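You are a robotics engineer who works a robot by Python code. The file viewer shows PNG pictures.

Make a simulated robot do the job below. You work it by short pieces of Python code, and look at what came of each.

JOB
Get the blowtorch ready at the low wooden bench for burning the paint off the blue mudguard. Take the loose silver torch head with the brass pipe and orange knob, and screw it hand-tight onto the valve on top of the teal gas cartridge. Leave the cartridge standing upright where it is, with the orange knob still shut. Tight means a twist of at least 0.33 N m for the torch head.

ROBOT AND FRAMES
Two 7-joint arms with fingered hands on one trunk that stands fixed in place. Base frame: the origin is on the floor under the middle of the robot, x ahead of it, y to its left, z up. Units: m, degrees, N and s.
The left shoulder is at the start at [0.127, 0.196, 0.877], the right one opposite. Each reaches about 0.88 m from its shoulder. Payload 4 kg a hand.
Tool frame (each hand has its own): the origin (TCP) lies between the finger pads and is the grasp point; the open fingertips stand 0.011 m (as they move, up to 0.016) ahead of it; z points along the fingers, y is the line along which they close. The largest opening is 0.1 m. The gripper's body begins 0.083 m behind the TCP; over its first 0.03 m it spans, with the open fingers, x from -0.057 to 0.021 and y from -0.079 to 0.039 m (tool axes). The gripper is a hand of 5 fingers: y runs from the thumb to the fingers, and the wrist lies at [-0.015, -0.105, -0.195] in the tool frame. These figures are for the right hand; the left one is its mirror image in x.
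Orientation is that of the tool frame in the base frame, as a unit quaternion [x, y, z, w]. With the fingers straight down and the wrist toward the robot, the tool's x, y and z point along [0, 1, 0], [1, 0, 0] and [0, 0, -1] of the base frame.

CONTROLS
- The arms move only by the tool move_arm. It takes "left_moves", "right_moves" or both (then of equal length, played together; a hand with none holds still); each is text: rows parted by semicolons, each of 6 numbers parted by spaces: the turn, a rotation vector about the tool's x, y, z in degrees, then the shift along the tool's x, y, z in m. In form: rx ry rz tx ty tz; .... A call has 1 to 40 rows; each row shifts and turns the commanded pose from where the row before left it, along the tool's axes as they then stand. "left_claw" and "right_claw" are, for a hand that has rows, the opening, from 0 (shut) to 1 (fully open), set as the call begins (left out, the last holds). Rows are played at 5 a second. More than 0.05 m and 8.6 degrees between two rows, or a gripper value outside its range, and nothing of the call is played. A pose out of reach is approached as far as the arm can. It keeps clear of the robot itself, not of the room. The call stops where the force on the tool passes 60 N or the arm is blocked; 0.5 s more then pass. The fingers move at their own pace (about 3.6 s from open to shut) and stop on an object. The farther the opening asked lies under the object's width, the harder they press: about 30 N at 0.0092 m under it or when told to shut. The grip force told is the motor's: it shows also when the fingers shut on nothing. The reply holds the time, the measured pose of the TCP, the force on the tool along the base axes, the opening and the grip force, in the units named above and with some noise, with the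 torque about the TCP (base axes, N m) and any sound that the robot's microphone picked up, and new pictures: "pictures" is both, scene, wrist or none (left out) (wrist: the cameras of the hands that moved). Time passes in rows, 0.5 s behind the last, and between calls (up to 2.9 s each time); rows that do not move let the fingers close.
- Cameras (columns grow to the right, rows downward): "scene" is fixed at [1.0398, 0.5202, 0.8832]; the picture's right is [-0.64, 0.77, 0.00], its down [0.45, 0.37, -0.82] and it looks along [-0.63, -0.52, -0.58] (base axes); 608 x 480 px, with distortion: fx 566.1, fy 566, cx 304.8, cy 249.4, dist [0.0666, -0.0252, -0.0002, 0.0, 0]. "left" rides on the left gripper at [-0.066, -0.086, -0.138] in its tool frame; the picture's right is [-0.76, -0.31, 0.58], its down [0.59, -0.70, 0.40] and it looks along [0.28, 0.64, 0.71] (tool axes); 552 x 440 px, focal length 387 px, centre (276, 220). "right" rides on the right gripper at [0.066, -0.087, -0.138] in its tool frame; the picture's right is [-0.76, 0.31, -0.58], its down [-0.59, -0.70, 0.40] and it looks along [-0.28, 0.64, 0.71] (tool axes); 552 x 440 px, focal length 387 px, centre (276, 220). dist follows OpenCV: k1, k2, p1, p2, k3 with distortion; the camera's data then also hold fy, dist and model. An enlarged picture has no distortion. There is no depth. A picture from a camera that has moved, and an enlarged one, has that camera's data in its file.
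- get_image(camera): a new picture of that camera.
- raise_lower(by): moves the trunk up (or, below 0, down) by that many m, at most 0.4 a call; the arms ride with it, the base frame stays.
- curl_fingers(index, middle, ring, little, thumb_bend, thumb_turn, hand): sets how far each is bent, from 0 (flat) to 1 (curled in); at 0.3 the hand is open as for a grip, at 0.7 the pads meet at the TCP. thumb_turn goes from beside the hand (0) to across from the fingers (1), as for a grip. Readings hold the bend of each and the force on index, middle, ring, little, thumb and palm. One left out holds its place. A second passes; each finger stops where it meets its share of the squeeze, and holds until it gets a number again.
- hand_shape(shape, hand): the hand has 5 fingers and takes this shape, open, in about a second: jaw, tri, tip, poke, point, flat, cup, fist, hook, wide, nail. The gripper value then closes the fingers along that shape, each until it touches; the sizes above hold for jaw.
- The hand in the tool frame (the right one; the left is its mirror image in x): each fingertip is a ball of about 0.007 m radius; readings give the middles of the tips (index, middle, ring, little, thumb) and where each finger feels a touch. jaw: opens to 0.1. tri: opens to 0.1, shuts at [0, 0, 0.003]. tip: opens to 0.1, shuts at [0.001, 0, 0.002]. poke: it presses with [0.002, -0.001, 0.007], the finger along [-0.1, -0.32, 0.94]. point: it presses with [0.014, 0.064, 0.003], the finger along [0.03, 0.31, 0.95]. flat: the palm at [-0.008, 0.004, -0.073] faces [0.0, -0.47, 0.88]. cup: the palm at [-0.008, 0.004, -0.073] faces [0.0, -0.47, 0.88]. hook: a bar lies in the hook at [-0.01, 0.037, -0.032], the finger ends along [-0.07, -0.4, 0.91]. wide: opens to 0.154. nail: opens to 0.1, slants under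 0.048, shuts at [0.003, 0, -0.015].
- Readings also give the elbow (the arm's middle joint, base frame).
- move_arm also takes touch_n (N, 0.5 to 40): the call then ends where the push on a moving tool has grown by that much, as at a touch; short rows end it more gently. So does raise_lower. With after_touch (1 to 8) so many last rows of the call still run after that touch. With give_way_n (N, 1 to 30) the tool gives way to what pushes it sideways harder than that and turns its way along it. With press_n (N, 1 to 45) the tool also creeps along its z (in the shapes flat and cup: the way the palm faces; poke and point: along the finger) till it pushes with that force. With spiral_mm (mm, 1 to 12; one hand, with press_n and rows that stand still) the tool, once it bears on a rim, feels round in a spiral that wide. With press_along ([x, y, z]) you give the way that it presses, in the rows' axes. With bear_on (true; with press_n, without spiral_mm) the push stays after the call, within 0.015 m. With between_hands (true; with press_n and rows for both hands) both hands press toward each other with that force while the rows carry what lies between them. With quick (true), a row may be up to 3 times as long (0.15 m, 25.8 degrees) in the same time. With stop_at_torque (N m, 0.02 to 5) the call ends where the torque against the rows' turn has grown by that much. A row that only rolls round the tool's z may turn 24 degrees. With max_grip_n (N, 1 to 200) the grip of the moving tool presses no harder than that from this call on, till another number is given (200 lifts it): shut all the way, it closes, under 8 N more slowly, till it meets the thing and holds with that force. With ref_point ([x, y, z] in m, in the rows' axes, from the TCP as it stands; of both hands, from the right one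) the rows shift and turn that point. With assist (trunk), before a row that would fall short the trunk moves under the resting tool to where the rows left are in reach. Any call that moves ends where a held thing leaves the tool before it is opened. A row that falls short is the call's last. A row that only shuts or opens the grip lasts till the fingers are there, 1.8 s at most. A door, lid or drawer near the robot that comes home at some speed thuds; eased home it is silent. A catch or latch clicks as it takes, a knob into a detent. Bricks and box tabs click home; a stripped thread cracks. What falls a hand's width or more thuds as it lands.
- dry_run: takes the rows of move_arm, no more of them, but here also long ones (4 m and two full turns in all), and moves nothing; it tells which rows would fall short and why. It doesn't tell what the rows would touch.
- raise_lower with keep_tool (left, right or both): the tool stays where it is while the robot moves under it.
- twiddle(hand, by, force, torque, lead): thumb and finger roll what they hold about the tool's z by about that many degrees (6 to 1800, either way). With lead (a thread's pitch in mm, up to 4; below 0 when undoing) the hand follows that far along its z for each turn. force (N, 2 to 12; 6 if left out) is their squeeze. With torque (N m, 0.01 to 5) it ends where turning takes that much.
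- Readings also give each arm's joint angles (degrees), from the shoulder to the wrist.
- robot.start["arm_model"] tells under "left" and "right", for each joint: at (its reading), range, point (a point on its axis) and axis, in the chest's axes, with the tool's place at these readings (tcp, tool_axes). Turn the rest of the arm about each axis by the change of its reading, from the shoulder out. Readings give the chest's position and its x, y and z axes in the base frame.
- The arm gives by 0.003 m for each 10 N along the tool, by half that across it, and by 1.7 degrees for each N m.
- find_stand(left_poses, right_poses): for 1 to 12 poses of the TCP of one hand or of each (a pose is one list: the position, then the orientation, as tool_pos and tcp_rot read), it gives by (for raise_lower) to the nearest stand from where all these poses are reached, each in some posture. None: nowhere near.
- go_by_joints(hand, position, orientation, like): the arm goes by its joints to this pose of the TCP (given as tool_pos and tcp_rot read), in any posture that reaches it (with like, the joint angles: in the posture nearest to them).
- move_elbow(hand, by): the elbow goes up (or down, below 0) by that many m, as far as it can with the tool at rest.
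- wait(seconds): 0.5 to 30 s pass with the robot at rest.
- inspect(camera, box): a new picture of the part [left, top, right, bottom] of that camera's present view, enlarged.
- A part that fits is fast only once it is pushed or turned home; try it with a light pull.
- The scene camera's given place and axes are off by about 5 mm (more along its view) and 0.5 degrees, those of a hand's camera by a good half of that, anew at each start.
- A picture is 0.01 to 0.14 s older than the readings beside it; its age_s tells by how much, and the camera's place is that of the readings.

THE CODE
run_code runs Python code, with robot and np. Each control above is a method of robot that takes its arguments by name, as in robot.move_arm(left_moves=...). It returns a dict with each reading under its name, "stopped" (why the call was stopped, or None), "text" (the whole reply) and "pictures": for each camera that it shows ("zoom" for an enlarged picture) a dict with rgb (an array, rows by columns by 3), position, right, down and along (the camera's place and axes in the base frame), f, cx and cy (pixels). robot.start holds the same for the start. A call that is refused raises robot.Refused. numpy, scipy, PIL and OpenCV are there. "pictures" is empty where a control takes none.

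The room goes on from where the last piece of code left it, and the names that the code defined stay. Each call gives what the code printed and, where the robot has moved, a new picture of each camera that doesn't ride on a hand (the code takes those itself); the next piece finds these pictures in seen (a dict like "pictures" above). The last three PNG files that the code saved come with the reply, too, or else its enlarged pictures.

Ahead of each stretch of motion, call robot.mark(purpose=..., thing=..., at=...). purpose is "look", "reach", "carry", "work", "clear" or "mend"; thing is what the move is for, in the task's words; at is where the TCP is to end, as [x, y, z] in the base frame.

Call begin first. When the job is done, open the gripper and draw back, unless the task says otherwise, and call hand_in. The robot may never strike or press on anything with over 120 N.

Request:
begin()

```text
The code runs in /workdir/runs/start0.
time: 0.0
left_tool_pos: [0.4668, 0.2686, 0.5874]
left_tcp_rot: [0.707, 0.707, 0.0, -0.001]
left_force: [-0.6, -0.6, 0.1]
left_torque: [0.01, -0.04, 0.01]
left_opening: 0.0998
left_grip_force: 0.0
left_shape: jaw
left_bend: [0.3, 0.3, 0.3, 0.3, 0.3, 0.98]
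left_finger forces: [0.0, 0.0, 0.0, 0.1, 0.0, 0.1]
left_fingertips: [[-0.0061, 0.0543, 0.0001], [0.0108, 0.0566, 0.004], [0.0278, 0.0579, 0.0008], [0.0437, 0.0535, -0.0214], [-0.0001, -0.058, 0.0025]]
left_joint angles: [14.1, 46.5, 3.2, 143.1, 34.0, -89.9, 33.9]
left_elbow: [0.1298, 0.447, 0.64]
right_tool_pos: [0.6232, -0.0911, 0.5503]
right_tcp_rot: [0.706, 0.708, -0.001, 0.0]
right_force: [0.7, -0.2, 0.1]
right_torque: [0.02, -0.02, 0.01]
right_opening: 0.0998
right_grip_force: 0.1
right_shape: jaw
right_bend: [0.3, 0.3, 0.3, 0.3, 0.3, 0.98]
right_finger forces: [0.0, 0.1, 0.0, 0.0, 0.0, 0.0]
right_fingertips: [[0.0061, 0.0551, 0.0004], [-0.0115, 0.0565, 0.0042], [-0.0284, 0.0567, 0.0002], [-0.043, 0.0535, -0.021], [-0.0001, -0.0581, 0.0038]]
right_joint angles: [48.7, 18.1, -32.1, 111.7, 10.0, -93.9, 35.8]
right_elbow: [0.3037, -0.2864, 0.596]
trunk travel left (down, up): [-0.081, 0.665]
chest position: [0.1096, 0.0, 0.8844]
chest axes: [[0.933, 0.0004, -0.36], [-0.0004, 1.0, -0.0001], [0.36, 0.0002, 0.933]]
at 0 s; pictures: scene
```

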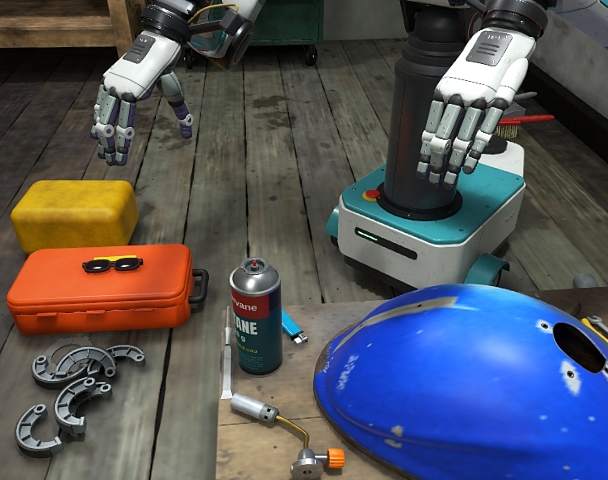

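```python
from PIL import Image
import json
print(robot.start.keys())
print(robot.start['arm_model'])
def save(p,name):
    Image.fromarray(np.asarray(p['rgb']).astype(np.uint8)).save(name)
r=robot.inspect(camera='scene',box=[200,240,400,480])
z=r['pictures']['zoom']; print({k:v for k,v in z.items() if k!='rgb'}, z['rgb'].shape)
save(z,'z1.png')
for c in ['left','right']:
    r=robot.get_image(camera=c); p=r['pictures'][c]; save(p,c+'.png'); print({k:v for k,v in p.items() if k!='rgb'})
```

```text
dict_keys(['stopped', 'text', 'time', 'left_tool_pos', 'left_tcp_rot', 'left_force', 'left_torque', 'left_opening', 'left_grip_force', 'left_shape', 'left_bend', 'left_finger forces', 'left_fingertips', 'left_joint angles', 'left_elbow', 'right_tool_pos', 'right_tcp_rot', 'right_force', 'right_torque', 'right_opening', 'right_grip_force', 'right_shape', 'right_bend', 'right_finger forces', 'right_fingertips', 'right_joint angles', 'right_elbow', 'trunk travel left (down, up)', 'chest position', 'chest axes', 'pictures', 'arm_model'])
{'left': {'at': [14.05, 46.46, 3.15, 143.14, 33.96, -89.85, 33.88], 'range': [[-66.0, 170.0], [-23.0, 147.0], [-147.0, 147.0], [2.0, 144.0], [-164.0, 164.0], [-115.0, 115.0], [-172.0, 172.0]], 'point': [[0.0195, 0.1251, 0.0002], [0.0195, 0.1961, 0.0002], [0.0367, 0.2708, -0.0686], [0.1062, 0.4461, -0.2205], [0.1773, 0.4037, -0.1545], [0.2723, 0.2837, -0.003], [0.319, 0.2837, -0.0321]], 'axis': [[0.0, -1.0, -0.0001], [0.97, 0.0, 0.2433], [-0.1676, -0.725, 0.6681], [0.2295, -0.6877, -0.6888], [-0.4411, 0.5573, -0.7034], [-0.2943, -0.8303, -0.4733], [-0.8489, -0.0003, 0.5285]], 'slides': [False, False, False, False, False, False, False], 'tcp': [0.4406, 0.2688, -0.147], 'tool_axes': [[-0.0004, 1.0, 0.0], [0.933, 0.0004, 0.36], [0.36, 0.0001, -0.933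]]}, 'right': {'at': [48.66, 18.06, -32.06, 111.73, 9.98, -93.9, 35.75], 'range': [[-66.0, 170.0], [-23.0, 147.0], [-147.0, 147.0], [2.0, 144.0], [-164.0, 164.0], [-115.0, 115.0], [-172.0, 172.0]], 'point': [[0.0195, -0.1253, 0.0002], [0.0195, -0.1963, 0.0002], [0.093, -0.2282, -0.0645], [0.2853, -0.2873, -0.1992], [0.3508, -0.2312, -0.1377], [0.4305, -0.1055, 0.018], [0.4772, -0.1055, -0.0111]], 'axis': [[0.0, -1.0, -0.0001], [-0.6602, 0.0, -0.7511], [0.7141, -0.31, -0.6277], [0.1531, -0.8058, 0.5721], [0.3702, 0.5835, 0.7228], [0.3095, -0.8111, 0.4962], [0.8487, 0.0003, -0.5289]], 'slides': [False, False, False, False, False, False, False], 'tcp': [0.5987, -0.0905, -0.1261], 'tool_axes': [[-0.0006, 1.0, -0.0005], [0.9332, 0.0008, 0.3595], [0.3595, -0.0002, -0.9332]]}}
{'position': array([1.0398, 0.5202, 0.8832]), 'right': array([-0.6388,  0.7694,  0.    ]), 'down': array([ 0.4456,  0.37  , -0.8152]), 'along': array([-0.6272, -0.5207, -0.5792]), 'f': 1142.6, 'cx': 313.6, 'cy': 18.9, 'age_s': 0.035} (480, 608, 3)
{'position': array([0.3805, 0.2016, 0.7258]), 'right': array([-0.3054, -0.7573, -0.5773]), 'down': array([-0.703 ,  0.5883, -0.3997]), 'along': array([ 0.6423,  0.2838, -0.712 ]), 'f': 387.1, 'cx': 276.0, 'cy': 220.0, 'age_s': 0.037}
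{'position': array([ 0.5351, -0.0234,  0.6885]), 'right': array([ 0.3076, -0.7558,  0.578 ]), 'down': array([-0.7026, -0.5901, -0.3976]), 'along': array([ 0.6416, -0.2839, -0.7125]), 'f': 387.1, 'cx': 276.0, 'cy': 220.0, 'age_s': 0.017}
at 0 s; pictures: z1.png, left.png, right.png
```

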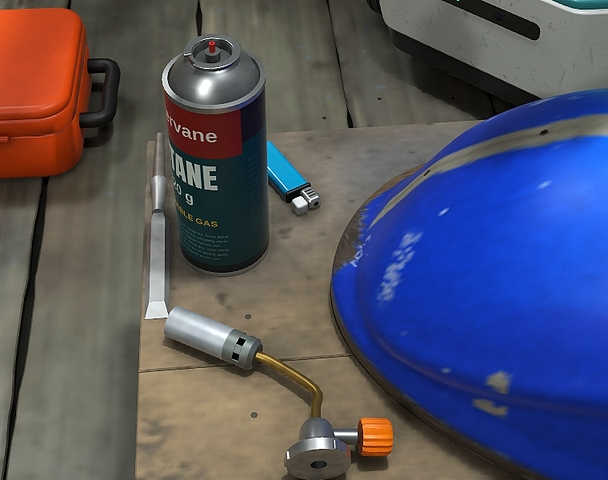

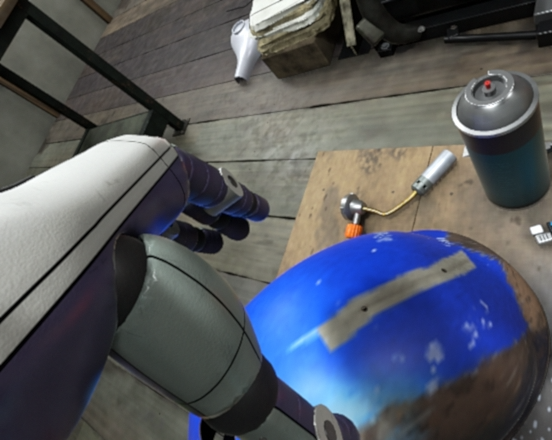

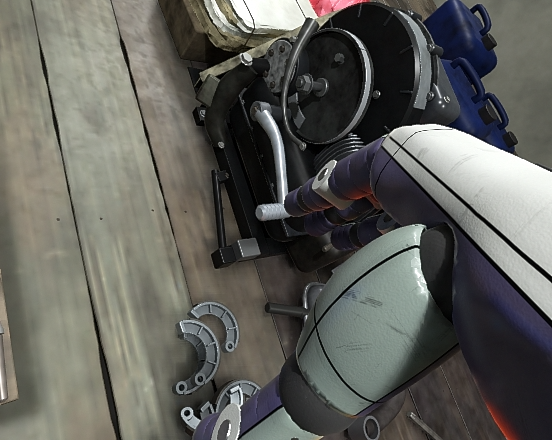

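```python
print({k:v for k,v in robot.start['pictures']['scene'].items() if k!='rgb'})
def zoom(c,box,name):
    r=robot.inspect(camera=c,box=box); z=r['pictures']['zoom']; save(z,name); print(name,{k:v for k,v in z.items() if k!='rgb'}, z['rgb'].shape); return z
zs_head=zoom('scene',[220,370,360,480],'a.png')
zl_head=zoom('left',[330,140,465,248],'b.png')
zs_can=zoom('scene',[205,245,305,325],'c.png')
```

```text
{'position': array([1.0398, 0.5202, 0.8832]), 'right': array([-0.6388,  0.7694,  0.    ]), 'down': array([ 0.4456,  0.37  , -0.8152]), 'along': array([-0.6272, -0.5207, -0.5792]), 'f': 566.1, 'cx': 304.8, 'cy': 249.4, 'fy': 566.0, 'dist': array([ 0.0666, -0.0252, -0.0002,  0.    ,  0.    ]), 'model': 'radial', 'age_s': 0.035}
a.png {'position': array([1.0398, 0.5202, 0.8832]), 'right': array([-0.6388,  0.7694,  0.    ]), 'down': array([ 0.4456,  0.37  , -0.8152]), 'along': array([-0.6272, -0.5207, -0.5792]), 'f': 2468.6, 'cx': 368.1, 'cy': -520.0, 'age_s': 0.035} (480, 608, 3)
b.png {'position': array([0.3805, 0.2016, 0.7258]), 'right': array([-0.3054, -0.7573, -0.5773]), 'down': array([-0.703 ,  0.5883, -0.3997]), 'along': array([ 0.6423,  0.2838, -0.712 ]), 'f': 1577.2, 'cx': -219.0, 'cy': 325.9, 'age_s': 0.037} (440, 552, 3)
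c.png {'position': array([1.0398, 0.5202, 0.8832]), 'right': array([-0.6388,  0.7694,  0.    ]), 'down': array([ 0.4456,  0.37  , -0.8152]), 'along': array([-0.6272, -0.5207, -0.5792]), 'f': 3400.6, 'cx': 602.7, 'cy': 26.2, 'age_s': 0.035} (480, 608, 3)
at 0 s; pictures: a.png, b.png, c.png
```

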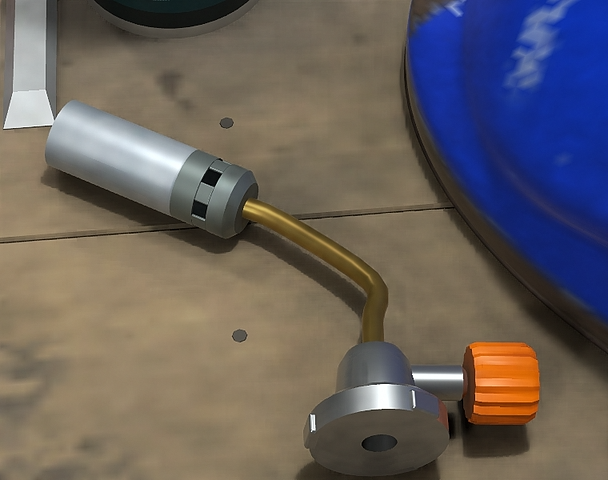

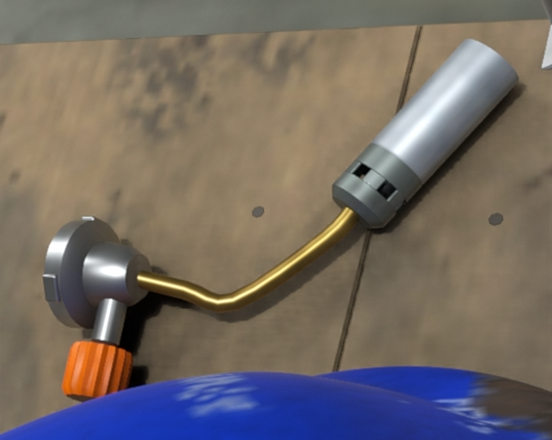

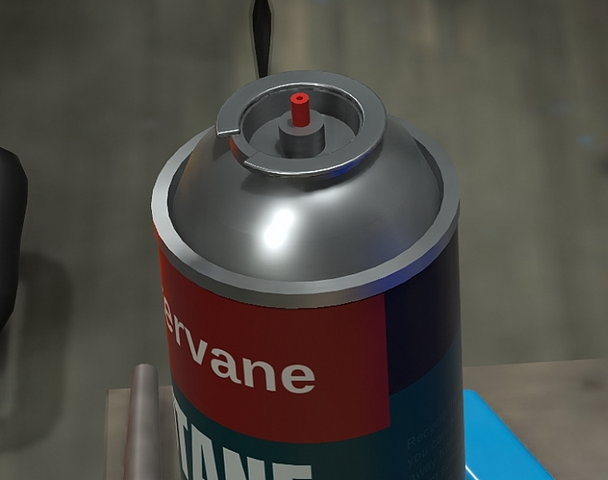

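```python
zl_can=zoom('left',[440,55,552,145],'a.png')
zl_all=zoom('left',[300,50,552,260],'b.png')
zs_base=zoom('scene',[270,415,360,480],'c.png')
```

```text
a.png {'position': array([0.3805, 0.2016, 0.7258]), 'right': array([-0.3054, -0.7573, -0.5773]), 'down': array([-0.703 ,  0.5883, -0.3997]), 'along': array([ 0.6423,  0.2838, -0.712 ]), 'f': 1892.6, 'cx': -797.3, 'cy': 806.7, 'age_s': 0.037} (440, 552, 3)
b.png {'position': array([0.3805, 0.2016, 0.7258]), 'right': array([-0.3054, -0.7573, -0.5773]), 'down': array([-0.703 ,  0.5883, -0.3997]), 'along': array([ 0.6423,  0.2838, -0.712 ]), 'f': 811.1, 'cx': -26.3, 'cy': 356.2, 'age_s': 0.037} (440, 552, 3)
c.png {'position': array([1.0398, 0.5202, 0.8832]), 'right': array([-0.6388,  0.7694,  0.    ]), 'down': array([ 0.4456,  0.37  , -0.8152]), 'along': array([-0.6272, -0.5207, -0.5792]), 'f': 3846.4, 'cx': 234.9, 'cy': -1095.5, 'age_s': 0.035} (480, 608, 3)
at 0 s; pictures: a.png, b.png, c.png
```

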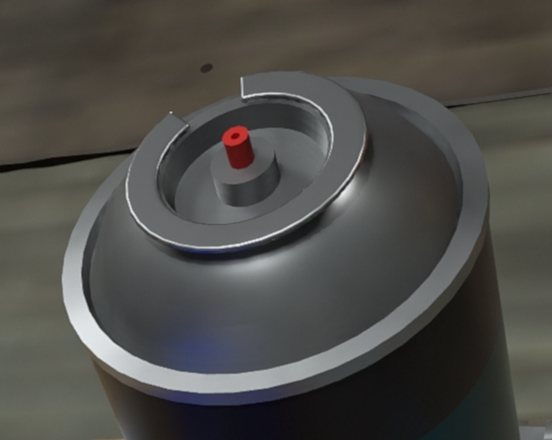

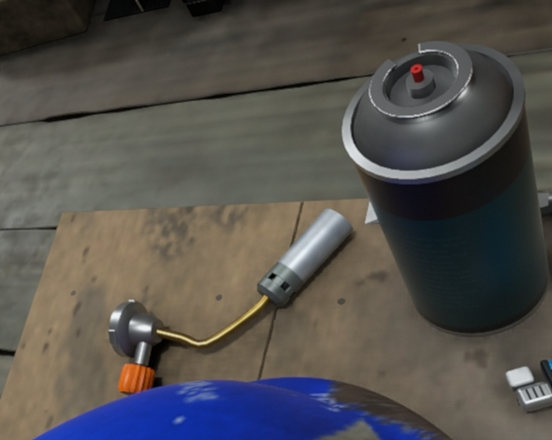

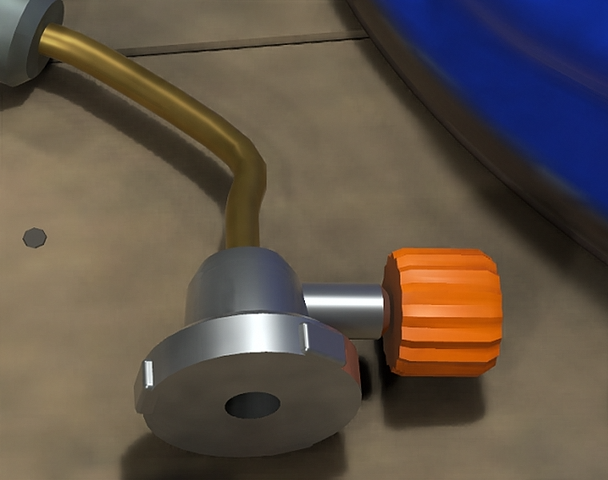

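```python
from scipy.spatial.transform import Rotation as R
from scipy.optimize import least_squares
import cv2
np.set_printoptions(precision=4,suppress=True,linewidth=160)
def ray(p,u,v):
    d=np.array(p['along'])+(u-p['cx'])/p['f']*np.array(p['right'])+(v-p['cy'])/p['f']*np.array(p['down'])
    return np.array(p['position']),d/np.linalg.norm(d)
def proj(p,X):
    X=np.atleast_2d(X)-np.array(p['position']); z=X@np.array(p['along'])
    return np.stack([p['cx']+p['f']*(X@np.array(p['right']))/z,p['cy']+p['f']*(X@np.array(p['down']))/z],1)
def tri(*obs):
    A=np.zeros((3,3));b=np.zeros(3);rs=[ray(*o) for o in obs]
    for o,d in rs:
        M=np.eye(3)-np.outer(d,d);A+=M;b+=M@o
    X=np.linalg.solve(A,b)
    return X,[round(float(np.linalg.norm(np.cross(X-o,d))),4) for o,d in rs]
def onz(p,u,v,z):
    o,d=ray(p,u,v);return o+d*(z-o[2])/d[2]
for n,a,b in [('nail1',(239.5,336),(258,212)),('nail2',(226,123),(496,219)),('pipe_burner',(247,208),(351,212)),('bend',(378,292),(222,302)),('knob',(502,384),(97,368)),('burner end',(61,135),(495,60)),('pipe base',(372,350),(138,280))]:
    print(n,*tri((zs_head,*a),(zl_head,*b)))
print('valve',*tri((zs_can,299.5,97),(zl_can,235.5,134)))
print('notch1',*tri((zs_can,217,134),(zl_can,242,78)))
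print('notch2',*tri((zs_can,244,164),(zl_can,171,112)))
```

```text
nail1 [0.7159 0.2055 0.2495] [0.0033, 0.0033]
nail2 [0.6596 0.1486 0.2498] [0.0033, 0.0033]
pipe_burner [0.6862 0.182  0.2605] [0.0031, 0.0031]
bend [0.6851 0.2329 0.2625] [0.0027, 0.0027]
knob [0.6891 0.2808 0.2671] [0.0018, 0.0018]
burner end [0.7027 0.1173 0.2596] [0.0031, 0.0031]
pipe base [0.7065 0.25   0.2725] [0.0041, 0.0041]
valve [0.6199 0.0879 0.4362] [0.0029, 0.0029]
notch1 [0.6351 0.0771 0.4295] [0.003, 0.003]
notch2 [0.6388 0.0888 0.4294] [0.0027, 0.0027]
at 0 s; pictures: none, as the robot has not moved
```

```python
zs_full=zoom('scene',[0,0,608,480],'a.png')
S=robot.start
def pose(r,h): return np.array(r[h+'_tool_pos']),R.from_quat(r[h+'_tcp_rot']).as_matrix()
def tips(r,h):
    p,M=pose(r,h); return np.array(r[h+'_fingertips'])@M.T+p
def draw(p,pts,name=None,col=(0,255,0),rad=None,img=None):
    im=np.ascontiguousarray(np.asarray(p['rgb']).astype(np.uint8)).copy() if img is None else img
    uv=proj(p,pts); zz=(np.atleast_2d(pts)-p['position'])@p['along']
    for (u,v),z in zip(uv,zz):
        if z>0 and abs(u)<1e4 and abs(v)<1e4:
            if rad: cv2.circle(im,(int(u*16),int(v*16)),int(16*rad*p['f']/z),col,1,cv2.LINE_AA,4)
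            else: cv2.circle(im,(int(u*16),int(v*16)),12,col,-1,cv2.LINE_AA,4)
    if name: Image.fromarray(im).save(name)
    return im
zs_rh=zoom('scene',[80,75,205,175],'b.png'); draw(zs_rh,tips(S,'right'),'b.png',rad=0.007)
zs_lh=zoom('scene',[395,105,510,195],'c.png'); draw(zs_lh,tips(S,'left'),'c.png',rad=0.007)
for n,uv in [('bench c',(218,308)),('bench e',(216,478)),('bench near',(600,289)),('chisel tip',(226,398)),('chisel end',(228,306)),('lighter',(295,330)),('mud tip',(314,385)),('mud e',(335,430)),('mud e2',(400,475)),('mud e3',(335,338))]:
    print(n,onz(zs_full,*uv,0.25))
```

```text
a.png {'position': array([1.0398, 0.5202, 0.8832]), 'right': array([-0.6388,  0.7694,  0.    ]), 'down': array([ 0.4456,  0.37  , -0.8152]), 'along': array([-0.6272, -0.5207, -0.5792]), 'f': 572.2, 'cx': 304.7, 'cy': 249.0, 'age_s': 0.035} (480, 608, 3)
b.png {'position': array([1.0398, 0.5202, 0.8832]), 'right': array([-0.6388,  0.7694,  0.    ]), 'down': array([ 0.4456,  0.37  , -0.8152]), 'along': array([-0.6272, -0.5207, -0.5792]), 'f': 2734.0, 'cx': 1079.9, 'cy': 835.5, 'age_s': 0.035} (480, 608, 3)
c.png {'position': array([1.0398, 0.5202, 0.8832]), 'right': array([-0.6388,  0.7694,  0.    ]), 'down': array([ 0.4456,  0.37  , -0.8152]), 'along': array([-0.6272, -0.5207, -0.5792]), 'f': 3025.8, 'cx': -479.3, 'cy': 767.6, 'age_s': 0.035} (480, 608, 3)
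bench c [ 0.5773 -0.0518  0.25  ]
bench e [0.7951 0.1762 0.25  ]
bench near [0.1184 0.4229 0.25  ]
chisel tip [0.7011 0.096  0.25  ]
chisel end [ 0.5631 -0.0426  0.25  ]
lighter [0.5354 0.0814 0.25  ]
mud tip [0.6043 0.1759 0.25  ]
mud e [0.6464 0.2457 0.25  ]
mud e2 [0.648  0.3471 0.25  ]
mud e3 [0.5091 0.1413 0.25  ]
at 0 s; pictures: a.png, b.png, c.png
```

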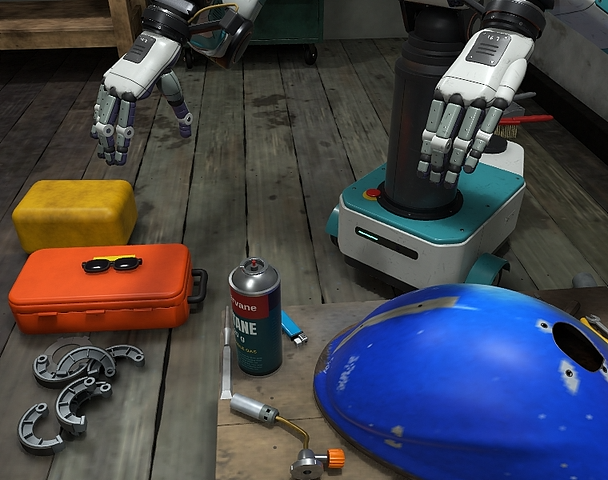

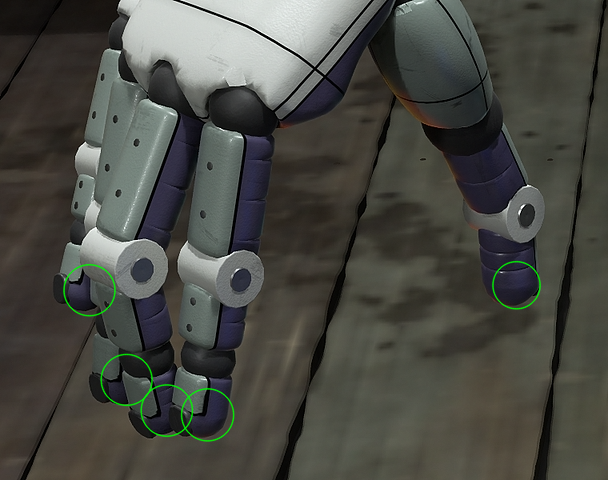

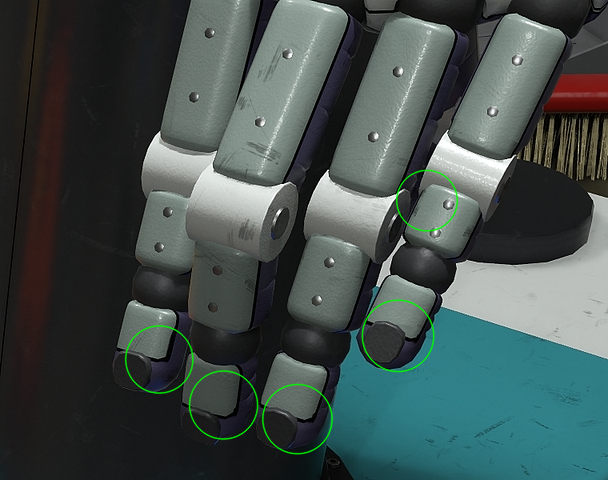

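```python
zl_f=zoom('left',[170,160,300,264],'a.png'); draw(zl_f,tips(S,'left'),'a.png',rad=0.007)
zr_f=zoom('right',[255,160,385,264],'b.png'); draw(zr_f,tips(S,'right'),'b.png',rad=0.007)
zr_e=zoom('right',[0,260,200,420],'c.png')
r=robot.get_image(camera='left'); print(r['text']); print(r.keys())
```

```text
a.png {'position': array([0.3805, 0.2016, 0.7258]), 'right': array([-0.3054, -0.7573, -0.5773]), 'down': array([-0.703 ,  0.5883, -0.3997]), 'along': array([ 0.6423,  0.2838, -0.712 ]), 'f': 1637.9, 'cx': 449.5, 'cy': 253.8, 'age_s': 0.037} (440, 552, 3)
b.png {'position': array([ 0.5351, -0.0234,  0.6885]), 'right': array([ 0.3076, -0.7558,  0.578 ]), 'down': array([-0.7026, -0.5901, -0.3976]), 'along': array([ 0.6416, -0.2839, -0.7125]), 'f': 1637.9, 'cx': 89.8, 'cy': 253.8, 'age_s': 0.017} (440, 552, 3)
c.png {'position': array([ 0.5351, -0.0234,  0.6885]), 'right': array([ 0.3076, -0.7558,  0.578 ]), 'down': array([-0.7026, -0.5901, -0.3976]), 'along': array([ 0.6416, -0.2839, -0.7125]), 'f': 1064.6, 'cx': 759.0, 'cy': -110.0, 'age_s': 0.017} (440, 552, 3)
taken
dict_keys(['stopped', 'text', 'taken', 'pictures'])
at 0 s; pictures: a.png, b.png, c.png
```

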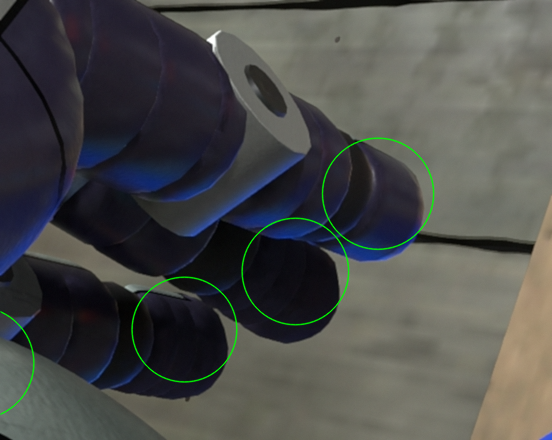

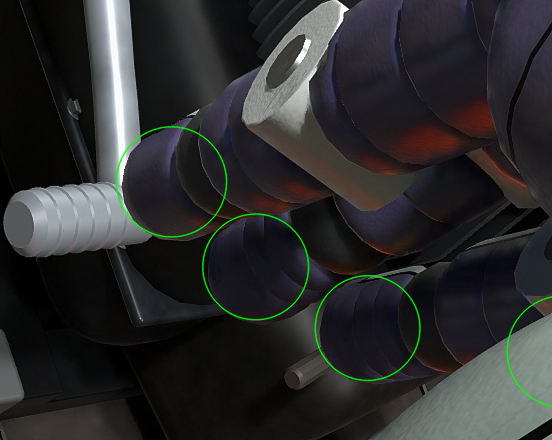

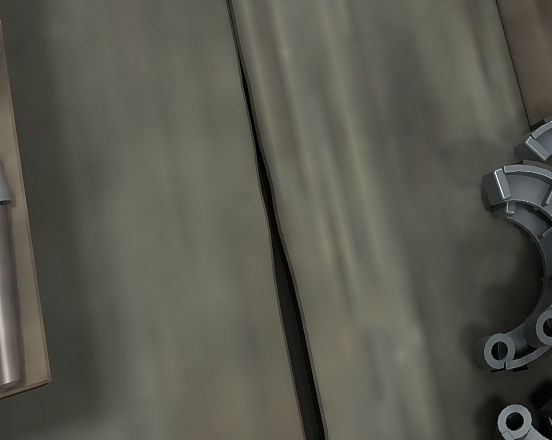

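```python
CAMI={'scene':0,'left':1,'right':2}
for n in ['zs_head','zs_can','zs_base','zs_full','zs_rh','zs_lh']: globals()[n]['cam']='scene'
for n in ['zl_head','zl_can','zl_all','zl_f']: globals()[n]['cam']='left'
for n in ['zr_f','zr_e']: globals()[n]['cam']='right'
def zoom(c,box,name=None):
    r=robot.inspect(camera=c,box=[int(round(b)) for b in box]); z=r['pictures']['zoom']; z['cam']=c
    if name: save(z,name)
    return z
OFF=np.zeros((3,6))
def cor(p,off=None):
    o=(OFF if off is None else off)[CAMI[p['cam']]]
    M=np.stack([p['right'],p['down'],p['along']],1)
    M2=M@R.from_rotvec(o[3:]).as_matrix()
    q=dict(p); q['position']=p['position']+M@o[:3]; q['right'],q['down'],q['along']=M2.T
    return q
tr=tips(S,'right'); tl=tips(S,'left')
KNOWN=[(zs_rh,tr[4],(513,284)),(zs_rh,tr[0],(206,413)),(zs_rh,tr[1],(165,409)),(zs_lh,tl[0],(156,361)),(zs_lh,tl[1],(219,414)),(zs_lh,tl[2],(296,421)),(zs_lh,tl[3],(391,336)),
 (zl_f,tl[0],(368,205)),(zl_f,tl[1],(287,289)),(zl_f,tl[2],(176,346)),(zr_f,tr[0],(177,185)),(zr_f,tr[1],(258,271)),(zr_f,tr[2],(372,329))]
PTS={'nail1':[(zs_head,239.5,336),(zl_head,258,212)],'nail2':[(zs_head,226,123),(zl_head,496,219)],
 'valve':[(zs_can,299.5,97),(zl_can,235.5,134)],'notch1':[(zs_can,217,134),(zl_can,242,78)],'notch2':[(zs_can,244,164),(zl_can,171,112)],
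 'corner':[(zs_can,108,390),(zr_e,50,382)],'bend':[(zs_head,378,292),(zl_head,222,302)]}
def bundle(verbose=True):
    global OFF,X
    names=list(PTS)
    x0=np.concatenate([OFF.ravel()]+[tri(*[(cor(p),u,v) for p,u,v in PTS[n]])[0] for n in names])
    sig=np.array([[.003,.003,.005,.005,.005,.005],[.002,.002,.003,.0035,.0035,.0035],[.002,.002,.003,.0035,.0035,.0035]])
    def f(x):
        off=x[:18].reshape(3,6); res=[(off/sig).ravel()]
        for p,P,uv in KNOWN:
            q=cor(p,off); d=(P-q['position'])@q['along']; res.append((proj(q,P)[0]-uv)*d/q['f']/0.001)
        for i,n in enumerate(names):
            P=x[18+3*i:21+3*i]
            for p,u,v in PTS[n]:
                q=cor(p,off); d=(P-q['position'])@q['along']
                s=0.0004 if p['cam']=='scene' else np.hypot(0.0003,0.0012*d)
                res.append((proj(q,P)[0]-(u,v))*d/q['f']/s)
        return np.concatenate(res)
    s=least_squares(f,x0,x_scale=0.001); OFF=s.x[:18].reshape(3,6)
    C=np.sqrt(np.diag(np.linalg.inv(s.jac.T@s.jac)))
    X={n:s.x[18+3*i:21+3*i] for i,n in enumerate(names)}
    if verbose:
        print('cost',s.cost,len(s.fun)-len(x0)); print(OFF)
        for i,n in enumerate(names): print(n,X[n],C[18+3*i:21+3*i])
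bundle()
```

```text
cost 5.548663298702891 33
[[-0.0005  0.0001 -0.0006  0.0003  0.0021 -0.0028]
 [ 0.001  -0.0017 -0.0037  0.0026  0.0018 -0.0016]
 [-0.0004 -0.0002  0.0028  0.0008  0.0013 -0.0006]]
nail1 [0.7156 0.2036 0.2494] [0.0011 0.001  0.0018]
nail2 [0.659  0.1465 0.2496] [0.0011 0.0011 0.0018]
valve [0.6191 0.0857 0.4368] [0.0009 0.001  0.001 ]
notch1 [0.6343 0.0748 0.43  ] [0.0009 0.001  0.001 ]
notch2 [0.638  0.0865 0.4299] [0.0009 0.001  0.001 ]
corner [ 0.5758 -0.0424  0.2491] [0.0011 0.0012 0.0018]
bend [0.6847 0.2313 0.2623] [0.0011 0.0009 0.0017]
at 0 s; pictures: none, as the robot has not moved
```

```python
def unit(v): v=np.asarray(v,float); return v/np.linalg.norm(v)
def circ(c,n,r,N=180):
    n=unit(n); a=unit(np.cross(n,[0.3,0.5,0.81])); b=np.cross(n,a); t=np.linspace(0,2*np.pi,N+1)[:,None]
    return c+r*(np.cos(t)*a+np.sin(t)*b)
def res_circ(q,c,n,r,pts):
    uv=proj(q,circ(c,n,r)).astype(np.float64); d=(c-q['position'])@q['along']; out=[]
    A=uv[:-1];B=uv[1:];E=B-A; cen=A.mean(0)
    for p in np.asarray(pts,float):
        t=np.clip(((p-A)*E).sum(1)/(E*E).sum(1),0,1); F=A+t[:,None]*E; D=np.linalg.norm(p-F,axis=1); i=D.argmin()
        nn=np.array([E[i,1],-E[i,0]]); nn*=np.sign(nn@(F[i]-cen))
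        out.append(D[i]*np.sign(nn@(p-F[i])))
    return np.array(out)*d/q['f']
def res_cyl(q,c,n,r,pts):
    out=[]
    for u,v in pts:
        o,d=ray(q,u,v); m=unit(np.cross(d,n)); out.append(abs((o-c)@m)-r if r>0 else (o-c)@m)
    return np.array(out)
G0=dict(Rf=.02,tf=.008,rh=.005,kz=.02,k0=.025,k1=.043,rk=.0115,zb=.055,beta=.95,s0=.05,s1=.118,rb=.0115,rbody=.011,kang=0.)
def prims(g):
    b=np.array([np.sin(g['beta']),0,np.cos(g['beta'])]); B=np.array([0,0,g['zb']]); Z=np.array([0,0,1.]); kx=-np.array([np.cos(g['kang']),np.sin(g['kang']),0])
    return dict(hole=('c',0*Z,Z,g['rh']),f0=('c',0*Z,Z,g['Rf']),f1=('c',g['tf']*Z,Z,g['Rf']),body=('y',g['tf']*Z,Z,g['rbody'],.02),
      knob=('y',g['kz']*Z+g['k0']*kx,kx,g['rk'],g['k1']-g['k0']),stem=('y',g['kz']*Z,kx,0,g['k0']),p1=('y',.033*Z,Z,0,g['zb']-.033),p2=('y',B,b,0,g['s0']),
      bur=('y',B+g['s0']*b,b,g['rb'],g['s1']-g['s0']),b1=('c',B+g['s1']*b,b,g['rb']),b0=('c',B+g['s0']*b,b,g['rb']),
      kc0=('c',g['kz']*Z+g['k0']*kx,kx,g['rk']),kc1=('c',g['kz']*Z+g['k1']*kx,kx,g['rk']))
def head_res(P,M,g,obs):
    pr=prims(g); out=[]
    for p,n,pts in obs:
        e=pr[n]; q=cor(p)
        out.append((res_circ if e[0]=='c' else res_cyl)(q,P+M@e[1],M@e[2],e[3],pts))
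    return np.concatenate(out)
def polyl(im,uv,col):
    cv2.polylines(im,[np.clip(uv*16,-1e6,1e6).astype(np.int32)],False,col,1,cv2.LINE_AA,4)
def draw_head(p,P,M,g,name=None,im=None):
    q=cor(p); im=np.ascontiguousarray(p['rgb'].astype(np.uint8)).copy() if im is None else im
    for n,e in prims(g).items():
        c=P+M@e[1]; a=M@e[2]
        if e[0]=='c': polyl(im,proj(q,circ(c,a,e[3])),(0,255,0))
        else:
            m=unit(np.cross(c-q['position'],a))
            for s in (1,-1): polyl(im,proj(q,np.array([c+s*e[3]*m,c+s*e[3]*m+a*e[4]])),(255,0,255))
    if name: Image.fromarray(im).save(name)
    return im
OBS0=[(zs_base,'hole',[(224.5,406),(280.5,404),(252,391.5),(253,419)]),
(zs_base,'f0',[(160,378),(200,360),(250,352),(302,355),(361,396),(345,427),(300,449),(245,457),(190,451),(155,432)]),
(zs_base,'f1',[(160,343),(200,322),(250,313),(300,317)]),
(zs_base,'body',[(186,312),(188,290),(303,300)]),
(zs_base,'knob',[(410,248),(480,249),(410,376),(480,376)]),(zs_base,'stem',[(330,311),(375,311)]),
(zs_base,'kc0',[(398,249),(400,310),(398,376)]),(zs_base,'kc1',[(484,249),(502,310),(487,375)]),
(zs_base,'p1',[(242,245),(244,215)]),(zs_base,'p2',[(120,77),(200,128)]),
(zs_head,'bur',[(80,102),(190,147),(60,171),(165,214)]),(zs_head,'b1',[(70,100),(55,118),(46,145),(50,167)]),(zs_head,'b0',[(245,170),(229,197),(222,225)]),
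(zl_head,'bur',[(455,52),(380,134),(510,91),(430,173)]),(zl_head,'b1',[(470,40),(495,49),(512,66),(518,79)]),(zl_head,'b0',[(336,184),(360,196),(380,221)]),
(zl_head,'p1',[(145,282),(180,290)]),(zl_head,'p2',[(270,279),(320,240)]),
(zl_head,'f0',[(44,270),(50,240),(66,223)]),(zl_head,'f1',[(58,275),(66,240),(100,222),(116,238),(68,315)]),
(zl_head,'body',[(100,243),(120,245),(122,303)]),(zl_head,'knob',[(67,355),(63,385),(132,360),(129,385)]),(zl_head,'stem',[(111,310),(105,338)])]
keys=list(G0)
a=unit([-.7,-.68,-.2]); xh=unit(np.cross([0,0,1],a)); 
if xh[0]<0: xh=-xh
M0=np.stack([xh,np.cross(a,xh),a],1)
def f(x):
    g=dict(zip(keys,x[6:])); return np.concatenate([head_res(x[:3],R.from_rotvec(x[3:6]).as_matrix()@M0,g,OBS0)/.0003,[g['kang']/.05]])
s=least_squares(f,np.r_[.725,.27,.27,0,0,0,list(G0.values())],x_scale=np.r_[[.001]*3,[.02]*3,[.02 if k in('beta','kang') else .001 for k in keys]],loss='soft_l1')
G=dict(zip(keys,s.x[6:])); HP=s.x[:3]; HM=R.from_rotvec(s.x[3:6]).as_matrix()@M0
print(s.cost,len(s.fun),HP,'\n',HM,{k:round(v,4) for k,v in G.items()})
for n,e in prims(G).items(): print(n,HP+HM@e[1],HM@e[2])
draw_head(zs_head,HP,HM,G,'a.png');draw_head(zl_head,HP,HM,G,'b.png')
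# can
CO=[(zs_can,'rim',[(153,200),(165,160),(190,262),(250,290),(310,294),(380,277),(435,240),(457,195),(440,145)]),(zl_can,'rim',[(63,280),(80,215),(100,350),(200,393),(300,376),(400,318),(470,235),(487,170),(450,105),(380,78)]),
(zs_can,'col',[(300,70),(250,81),(222,108),(355,80),(385,118),(365,153),(300,172)]),(zl_can,'col',[(128,180),(145,135),(290,71),(345,90),(366,135),(335,195),(270,236),(200,248),(150,228)]),
(zl_all,'bot',[(425,318),(470,335),(510,328),(540,302)])]
def f(x):
    d={'rim':(x[2],x[3]),'col':(x[4],x[5]),'bot':(x[6],x[3])}
    return np.concatenate([res_circ(cor(p),np.array([x[0],x[1],d[n][0]]),[0,0,1],d[n][1],pts) for p,n,pts in CO])/.0003
s=least_squares(f,[.619,.086,.41,.034,.43,.017,.25],x_scale=.001,loss='soft_l1'); print(s.cost,s.x)
```

```text
153.25175740816894 81 [0.7286 0.2677 0.2718] 
 [[ 0.665  -0.0825 -0.7422]
 [-0.7468 -0.0628 -0.6621]
 [ 0.008   0.9946 -0.1033]] {'Rf': np.float64(0.0178), 'tf': np.float64(0.0061), 'rh': np.float64(0.0047), 'kz': np.float64(0.0221), 'k0': np.float64(0.0274), 'k1': np.float64(0.0448), 'rk': np.float64(0.011), 'zb': np.float64(0.0686), 'beta': np.float64(1.0626), 's0': np.float64(0.0451), 's1': np.float64(0.109), 'rb': np.float64(0.0108), 'rbody': np.float64(0.0105), 'kang': np.float64(0.0684)}
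hole [0.7286 0.2677 0.2718] [-0.7422 -0.6621 -0.1033]
f0 [0.7286 0.2677 0.2718] [-0.7422 -0.6621 -0.1033]
f1 [0.724  0.2636 0.2712] [-0.7422 -0.6621 -0.1033]
body [0.724  0.2636 0.2712] [-0.7422 -0.6621 -0.1033]
knob [0.6941 0.2736 0.2675] [-0.6578  0.7493 -0.076 ]
stem [0.7121 0.253  0.2695] [-0.6578  0.7493 -0.076 ]
p1 [0.7041 0.2458 0.2684] [-0.7422 -0.6621 -0.1033]
p2 [0.6776 0.2222 0.2647] [ 0.2198 -0.9746 -0.0433]
bur [0.6875 0.1783 0.2628] [ 0.2198 -0.9746 -0.0433]
b1 [0.7016 0.116  0.26  ] [ 0.2198 -0.9746 -0.0433]
b0 [0.6875 0.1783 0.2628] [ 0.2198 -0.9746 -0.0433]
kc0 [0.6941 0.2736 0.2675] [-0.6578  0.7493 -0.076 ]
kc1 [0.6827 0.2866 0.2661] [-0.6578  0.7493 -0.076 ]
24.913097869212304 [0.619  0.0857 0.41   0.0344 0.4303 0.0187 0.2524]
at 0 s; pictures: a.png, b.png
```

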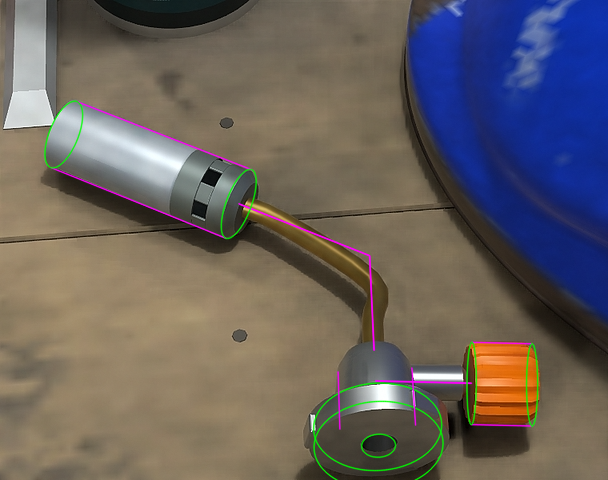

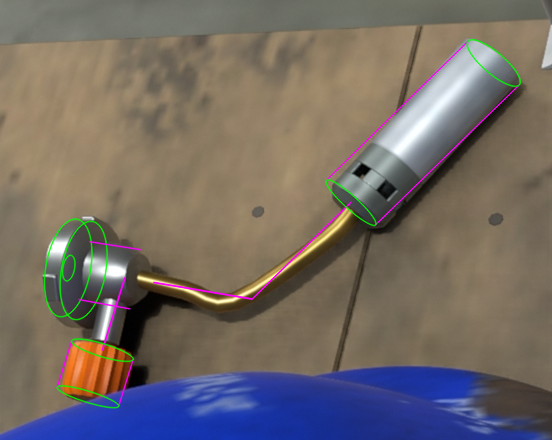

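```python
G0=dict(Rf=.02,tf=.008,rh=.005,kz=.02,k0=.025,k1=.043,rk=.0115,bx=.039,bz=.09,beta=1.05,bang=0.,L=.064,rb=.011,rbody=.011,kang=0.)
def prims(g):
    b=np.array([np.sin(g['beta'])*np.cos(g['bang']),np.sin(g['beta'])*np.sin(g['bang']),np.cos(g['beta'])]); B=np.array([g['bx'],0,g['bz']]); Z=np.array([0,0,1.]); kx=-np.array([np.cos(g['kang']),np.sin(g['kang']),0])
    return dict(hole=('c',0*Z,Z,g['rh']),f0=('c',0*Z,Z,g['Rf']),f1=('c',g['tf']*Z,Z,g['Rf']),body=('y',g['tf']*Z,Z,g['rbody'],.02),
      knob=('y',g['kz']*Z+g['k0']*kx,kx,g['rk'],g['k1']-g['k0']),stem=('y',g['kz']*Z,kx,0,g['k0']),p1=('y',.033*Z,Z,0,.02),
      bur=('y',B,b,g['rb'],g['L']),b1=('c',B+g['L']*b,b,g['rb']),b0=('c',B,b,g['rb']),
      kc0=('c',g['kz']*Z+g['k0']*kx,kx,g['rk']),kc1=('c',g['kz']*Z+g['k1']*kx,kx,g['rk']))
OBS0=[o for o in OBS0 if o[1] not in('p1','p2')]+[(zs_base,'p1',[(242,245)]),(zl_head,'p1',[(140,281)])]
keys=list(G0)
ANG=('beta','kang','bang')
def f(x):
    g=dict(zip(keys,x[6:])); return np.concatenate([head_res(x[:3],R.from_rotvec(x[3:6]).as_matrix()@M0,g,OBS0)/.0003,[g['kang']/.5]])
for az in (-.1,0.1):
    a=unit([-.74,-.66,az]); xh=unit(np.cross([0,0,1],a)); M0=np.stack([xh,np.cross(a,xh),a],1)
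    s=least_squares(f,np.r_[.725,.267,.27,0,0,0,list(G0.values())],x_scale=np.r_[[.001]*3,[.02]*3,[.02 if k in ANG else .001 for k in keys]],loss='soft_l1')
    G=dict(zip(keys,s.x[6:])); HP=s.x[:3]; HM=R.from_rotvec(s.x[3:6]).as_matrix()@M0
    print(s.cost,len(s.fun),HP,'\n',HM,{k:round(float(v),4) for k,v in G.items()})
for n,e in prims(G).items(): print(n,HP+HM@e[1],HM@e[2])
draw_head(zs_head,HP,HM,G,'a.png');draw_head(zl_head,HP,HM,G,'b.png');draw_head(zs_base,HP,HM,G,'c.png')
```

```text
32.3716125203279 75 [0.7265 0.2666 0.2695] 
 [[ 0.5901  0.3596 -0.7228]
 [-0.6875 -0.2456 -0.6834]
 [-0.4233  0.9002  0.1023]] {'Rf': 0.0193, 'tf': 0.0068, 'rh': 0.005, 'kz': 0.0185, 'k0': 0.0273, 'k1': 0.045, 'rk': 0.011, 'bx': 0.0414, 'bz': 0.0891, 'beta': 1.0638, 'bang': 0.3707, 'L': 0.0631, 'rb': 0.0107, 'rbody': 0.0105, 'kang': 0.5854}
32.371612448068106 75 [0.7265 0.2666 0.2695] 
 [[ 0.5901  0.3596 -0.7228]
 [-0.6875 -0.2456 -0.6834]
 [-0.4233  0.9002  0.1023]] {'Rf': 0.0193, 'tf': 0.0068, 'rh': 0.005, 'kz': 0.0185, 'k0': 0.0273, 'k1': 0.045, 'rk': 0.011, 'bx': 0.0414, 'bz': 0.0891, 'beta': 1.0638, 'bang': 0.3707, 'L': 0.0631, 'rb': 0.0107, 'rbody': 0.0105, 'kang': 0.5854}
hole [0.7265 0.2666 0.2695] [-0.7228 -0.6834  0.1023]
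f0 [0.7265 0.2666 0.2695] [-0.7228 -0.6834  0.1023]
f1 [0.7216 0.262  0.2702] [-0.7228 -0.6834  0.1023]
body [0.7216 0.262  0.2702] [-0.7228 -0.6834  0.1023]
knob [0.6943 0.2733 0.2675] [-0.6905  0.7087 -0.1445]
stem [0.7131 0.2539 0.2714] [-0.6905  0.7087 -0.1445]
p1 [0.7027 0.244  0.2729] [-0.7228 -0.6834  0.1023]
bur [0.6866 0.1772 0.2611] [ 0.2438 -0.9698 -0.0102]
b1 [0.702  0.116  0.2605] [ 0.2438 -0.9698 -0.0102]
b0 [0.6866 0.1772 0.2611] [ 0.2438 -0.9698 -0.0102]
kc0 [0.6943 0.2733 0.2675] [-0.6905  0.7087 -0.1445]
kc1 [0.6821 0.2858 0.2649] [-0.6905  0.7087 -0.1445]
at 0 s; pictures: a.png, b.png, c.png
```

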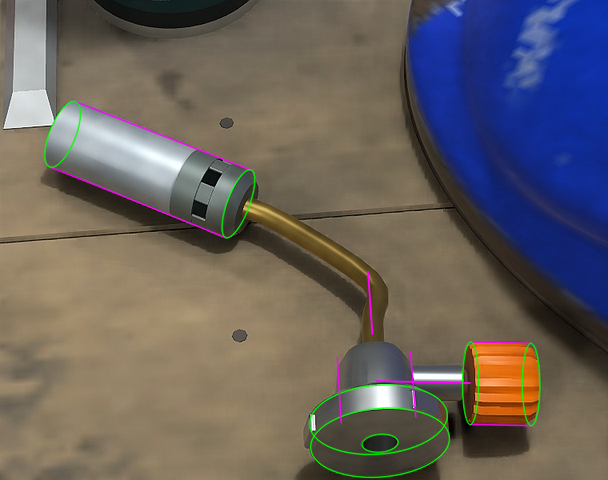

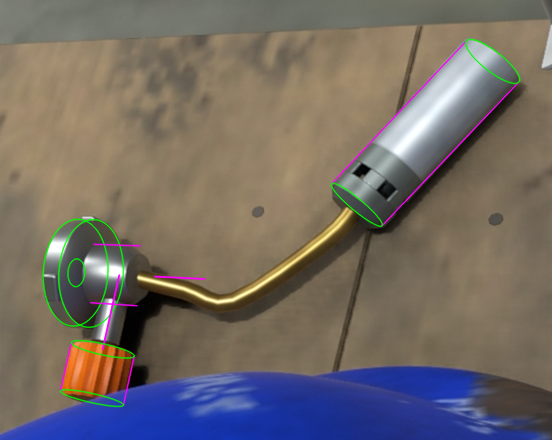

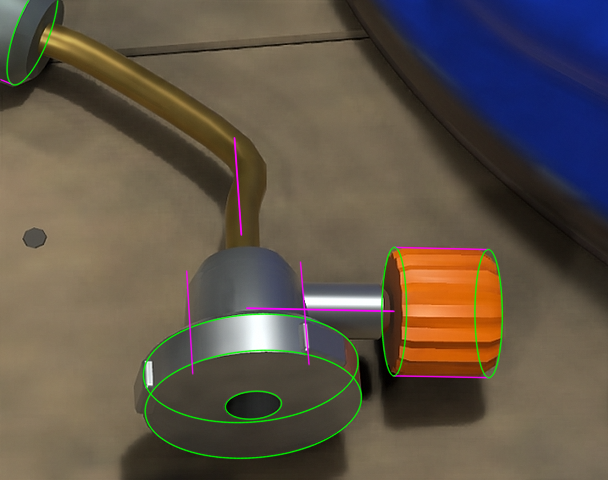

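```python
z1=zoom('scene',[80,0,290,170]); z2=zoom('scene',[390,0,608,190]); z3=zoom('scene',[170,0,280,85])
def axes_on(p,r,h,name):
    P,M=pose(r,h); sx=1 if h=='right' else -1; q=cor(p)
    im=draw(q,[P+M@np.array([sx*.066,-.087,-.138])],rad=0.03)
    im=draw(q,[P+M@np.array([sx*.066,-.087,-.138])],rad=0.002,img=im)
    W=np.array([-sx*.015,-.105,-.195]); d=np.array([0,.602,.799])
    for t in (0,0.04,0.06,0.08,0.1,0.12):
        polyl(im,proj(q,circ(P+M@(W+t*d),M@d,0.035)),(255,255,0))
    Image.fromarray(im).save(name)
axes_on(z1,S,'right','a.png');axes_on(z2,S,'left','b.png');axes_on(z3,S,'right','c.png')
am=S['arm_model']['left']; T=np.array(am['tool_axes'])
print(T@np.array(am['axis'][6]),T@(np.array(am['point'][6])-am['tcp']),T@(np.array(am['point'][5])-am['tcp']))
```

```text
[ 0.     -0.6018 -0.7987] [ 0.0149 -0.0721 -0.151 ] [ 0.015  -0.1052 -0.1949]
at 0 s; pictures: a.png, b.png, c.png
```

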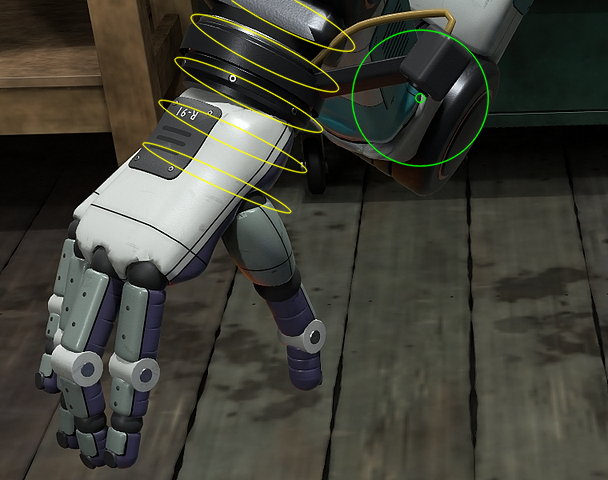

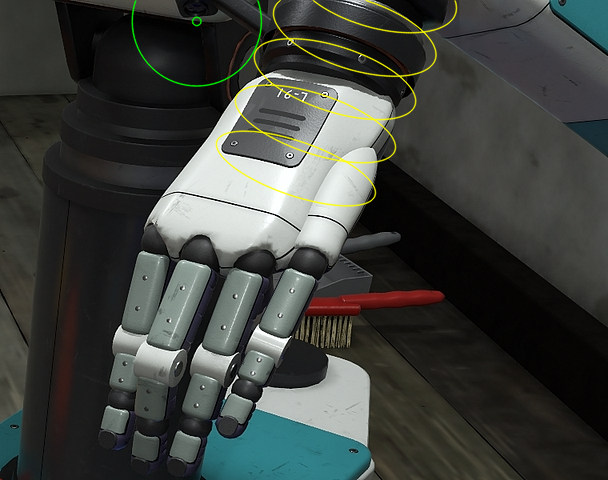

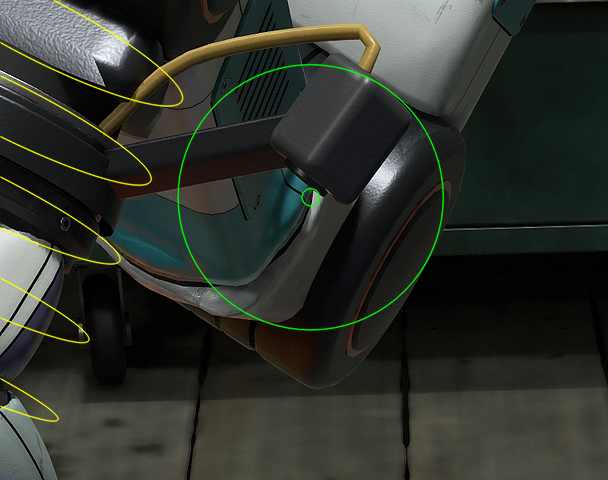

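```python
zs_m=zoom('scene',[310,260,608,480],'a.png'); zl_m=zoom('left',[230,190,552,440],'b.png')
CAN=np.array([0.619,0.0857,0.0]); ZT=0.2497
def rot(ax,deg): return R.from_rotvec(unit(ax)*np.radians(deg)).as_matrix()
def quat(M): return R.from_matrix(M).as_quat().tolist()
def can_dist(P):
    P=np.atleast_2d(P); r=np.hypot(P[:,0]-CAN[0],P[:,1]-CAN[1]); z=P[:,2]
    return np.min([np.hypot(np.maximum(r-rr,0),np.maximum(z-zz,0)) for rr,zz in[(.0345,.41),(.027,.42),(.019,.431),(.003,.437)]],0)
def hand_spheres(h):
    W=np.array([.015,-.105,-.195]); d=np.array([0,.602,.799]); cam=np.array([-.066,-.086,-.138])-.017*np.array([.28,.64,.71])
    L=[(W,.05,'wrist'),(W+.03*d,.04,'wr2'),(W+.06*d,.038,'flange'),(cam,.022,'cam'),((cam+W+.05*d)/2,.012,'bracket'),(cam-.025*np.array([.28,.64,.71]),.006,'cable')]
    for x in(-.003,.035):
        for y,z in((-.03,-.12),(0,-.1),(.02,-.085)): L.append((np.array([x,y,z]),.022,'palm'))
    L+=[(np.array([-.003,-.04,-.085]),.02,'thumb0'),(np.array([0,-.045,-.055]),.014,'thumb1')]
    C=np.array([l[0] for l in L]); 
    if h=='right': C[:,0]*=-1
    return C,np.array([l[1] for l in L]),[l[2] for l in L]
def clear_can(h,P,M):
    C,r,n=hand_spheres(h); d=can_dist(C@M.T+P)-r; i=d.argmin(); return round(float(d[i]),4),n[i]
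e=prims(G)['bur']; B0=HP+HM@e[1]; bd=HM@e[2]; bd[2]=0; bd=unit(bd)
def pick_pose(roll,gc,s=0.033,pitch=0):
    x=-bd; z=np.array([0,0,-1.]); M=np.stack([x,np.cross(z,x),z],1)@rot([0,1,0],pitch)@rot([1,0,0],roll)
    return B0+s*bd-M@np.array(gc),M
for gc in ([0,0,.005],[0,-.012,.003],[0,-.023,0]):
    for roll in (8,12,16,20,24):
        P,M=pick_pose(roll,gc); print(gc,roll,P,clear_can('left',P,M),P+M@[.015,-.105,-.195])
def upright(psi,Pth,Mth,h=0.43):
    # head pose in the tool frame: Pth,Mth ; psi = azimuth of tool z
    a=Mth[:,2]; t=unit(np.array([0,0,1.])-a*a[2]); A=np.stack([t,np.cross(a,t),a],1)
    M=rot([0,0,1],psi)@A.T
    return CAN+[0,0,h]-M@Pth,M
P,M=pick_pose(18,[0,-.015,.002]); Pth=M.T@(HP-P); Mth=M.T@HM; print(Pth,Mth[:,2])
def can_pose(psi,z=.368,depth=.012):
    zt=np.array([np.cos(np.radians(psi)),np.sin(np.radians(psi)),0]); x=np.array([0,0,1.]); M=np.stack([x,np.cross(zt,x),zt],1)
    return CAN+[0,0,z]+depth*zt,M
def pl(P,M): return [float(v) for v in P]+quat(M)
print(robot.find_stand(left_poses=[pl(P,M)])['text'])
for psi in (50,70,90): print(psi,robot.find_stand(right_poses=[pl(*can_pose(psi))])['text'])
for psi in (40,0,-60,-100,-130): print(psi,robot.find_stand(left_poses=[pl(*upright(psi,Pth,Mth))])['text'])
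```

```text
[0, 0, 0.005] 8 [0.6953 0.1454 0.2661] (-0.0111, 'cam') [0.6172 0.1412 0.4738]
[0, 0, 0.005] 12 [0.6957 0.1455 0.266 ] (-0.0034, 'cam') [0.6317 0.1449 0.4786]
[0, 0, 0.005] 16 [0.696  0.1456 0.2659] (0.0057, 'cam') [0.6466 0.1486 0.4823]
[0, 0, 0.005] 20 [0.6963 0.1456 0.2658] (0.0157, 'cam') [0.6617 0.1524 0.485 ]
[0, 0, 0.005] 24 [0.6966 0.1457 0.2657] (0.0259, 'cam') [0.6769 0.1562 0.4865]
[0, -0.012, 0.003] 8 [0.7066 0.1482 0.2624] (-0.008, 'cam') [0.6284 0.144  0.4701]
[0, -0.012, 0.003] 12 [0.7067 0.1482 0.2616] (0.001, 'cam') [0.6427 0.1476 0.4741]
[0, -0.012, 0.003] 16 [0.7067 0.1482 0.2607] (0.0098, 'cam') [0.6572 0.1513 0.4771]
[0, -0.012, 0.003] 20 [0.7066 0.1482 0.2598] (0.0194, 'cam') [0.6719 0.155  0.479 ]
[0, -0.012, 0.003] 24 [0.7065 0.1482 0.259 ] (0.0294, 'cam') [0.6867 0.1587 0.4798]
[0, -0.023, 0] 8 [0.7168 0.1508 0.2579] (-0.0056, 'cam') [0.6386 0.1466 0.4656]
[0, -0.023, 0] 12 [0.7165 0.1507 0.2563] (0.0036, 'cam') [0.6525 0.1501 0.4689]
[0, -0.023, 0] 16 [0.7161 0.1506 0.2548] (0.0134, 'cam') [0.6667 0.1537 0.4712]
[0, -0.023, 0] 20 [0.7156 0.1505 0.2532] (0.0235, 'cam') [0.681  0.1572 0.4724]
[0, -0.023, 0] 24 [0.715  0.1503 0.2518] (0.0339, 'cam') [0.6953 0.1608 0.4726]
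[ 0.1099  0.0399 -0.0247] [-0.4866 -0.8568  0.1709]
by: None
50 by: None
70 by: None
90 by: None
40 by: 0.0
0 by: 0.0
-60 by: 0.0
-100 by: 0.0
-130 by: None
at 0 s; pictures: scene, a.png, b.png
```

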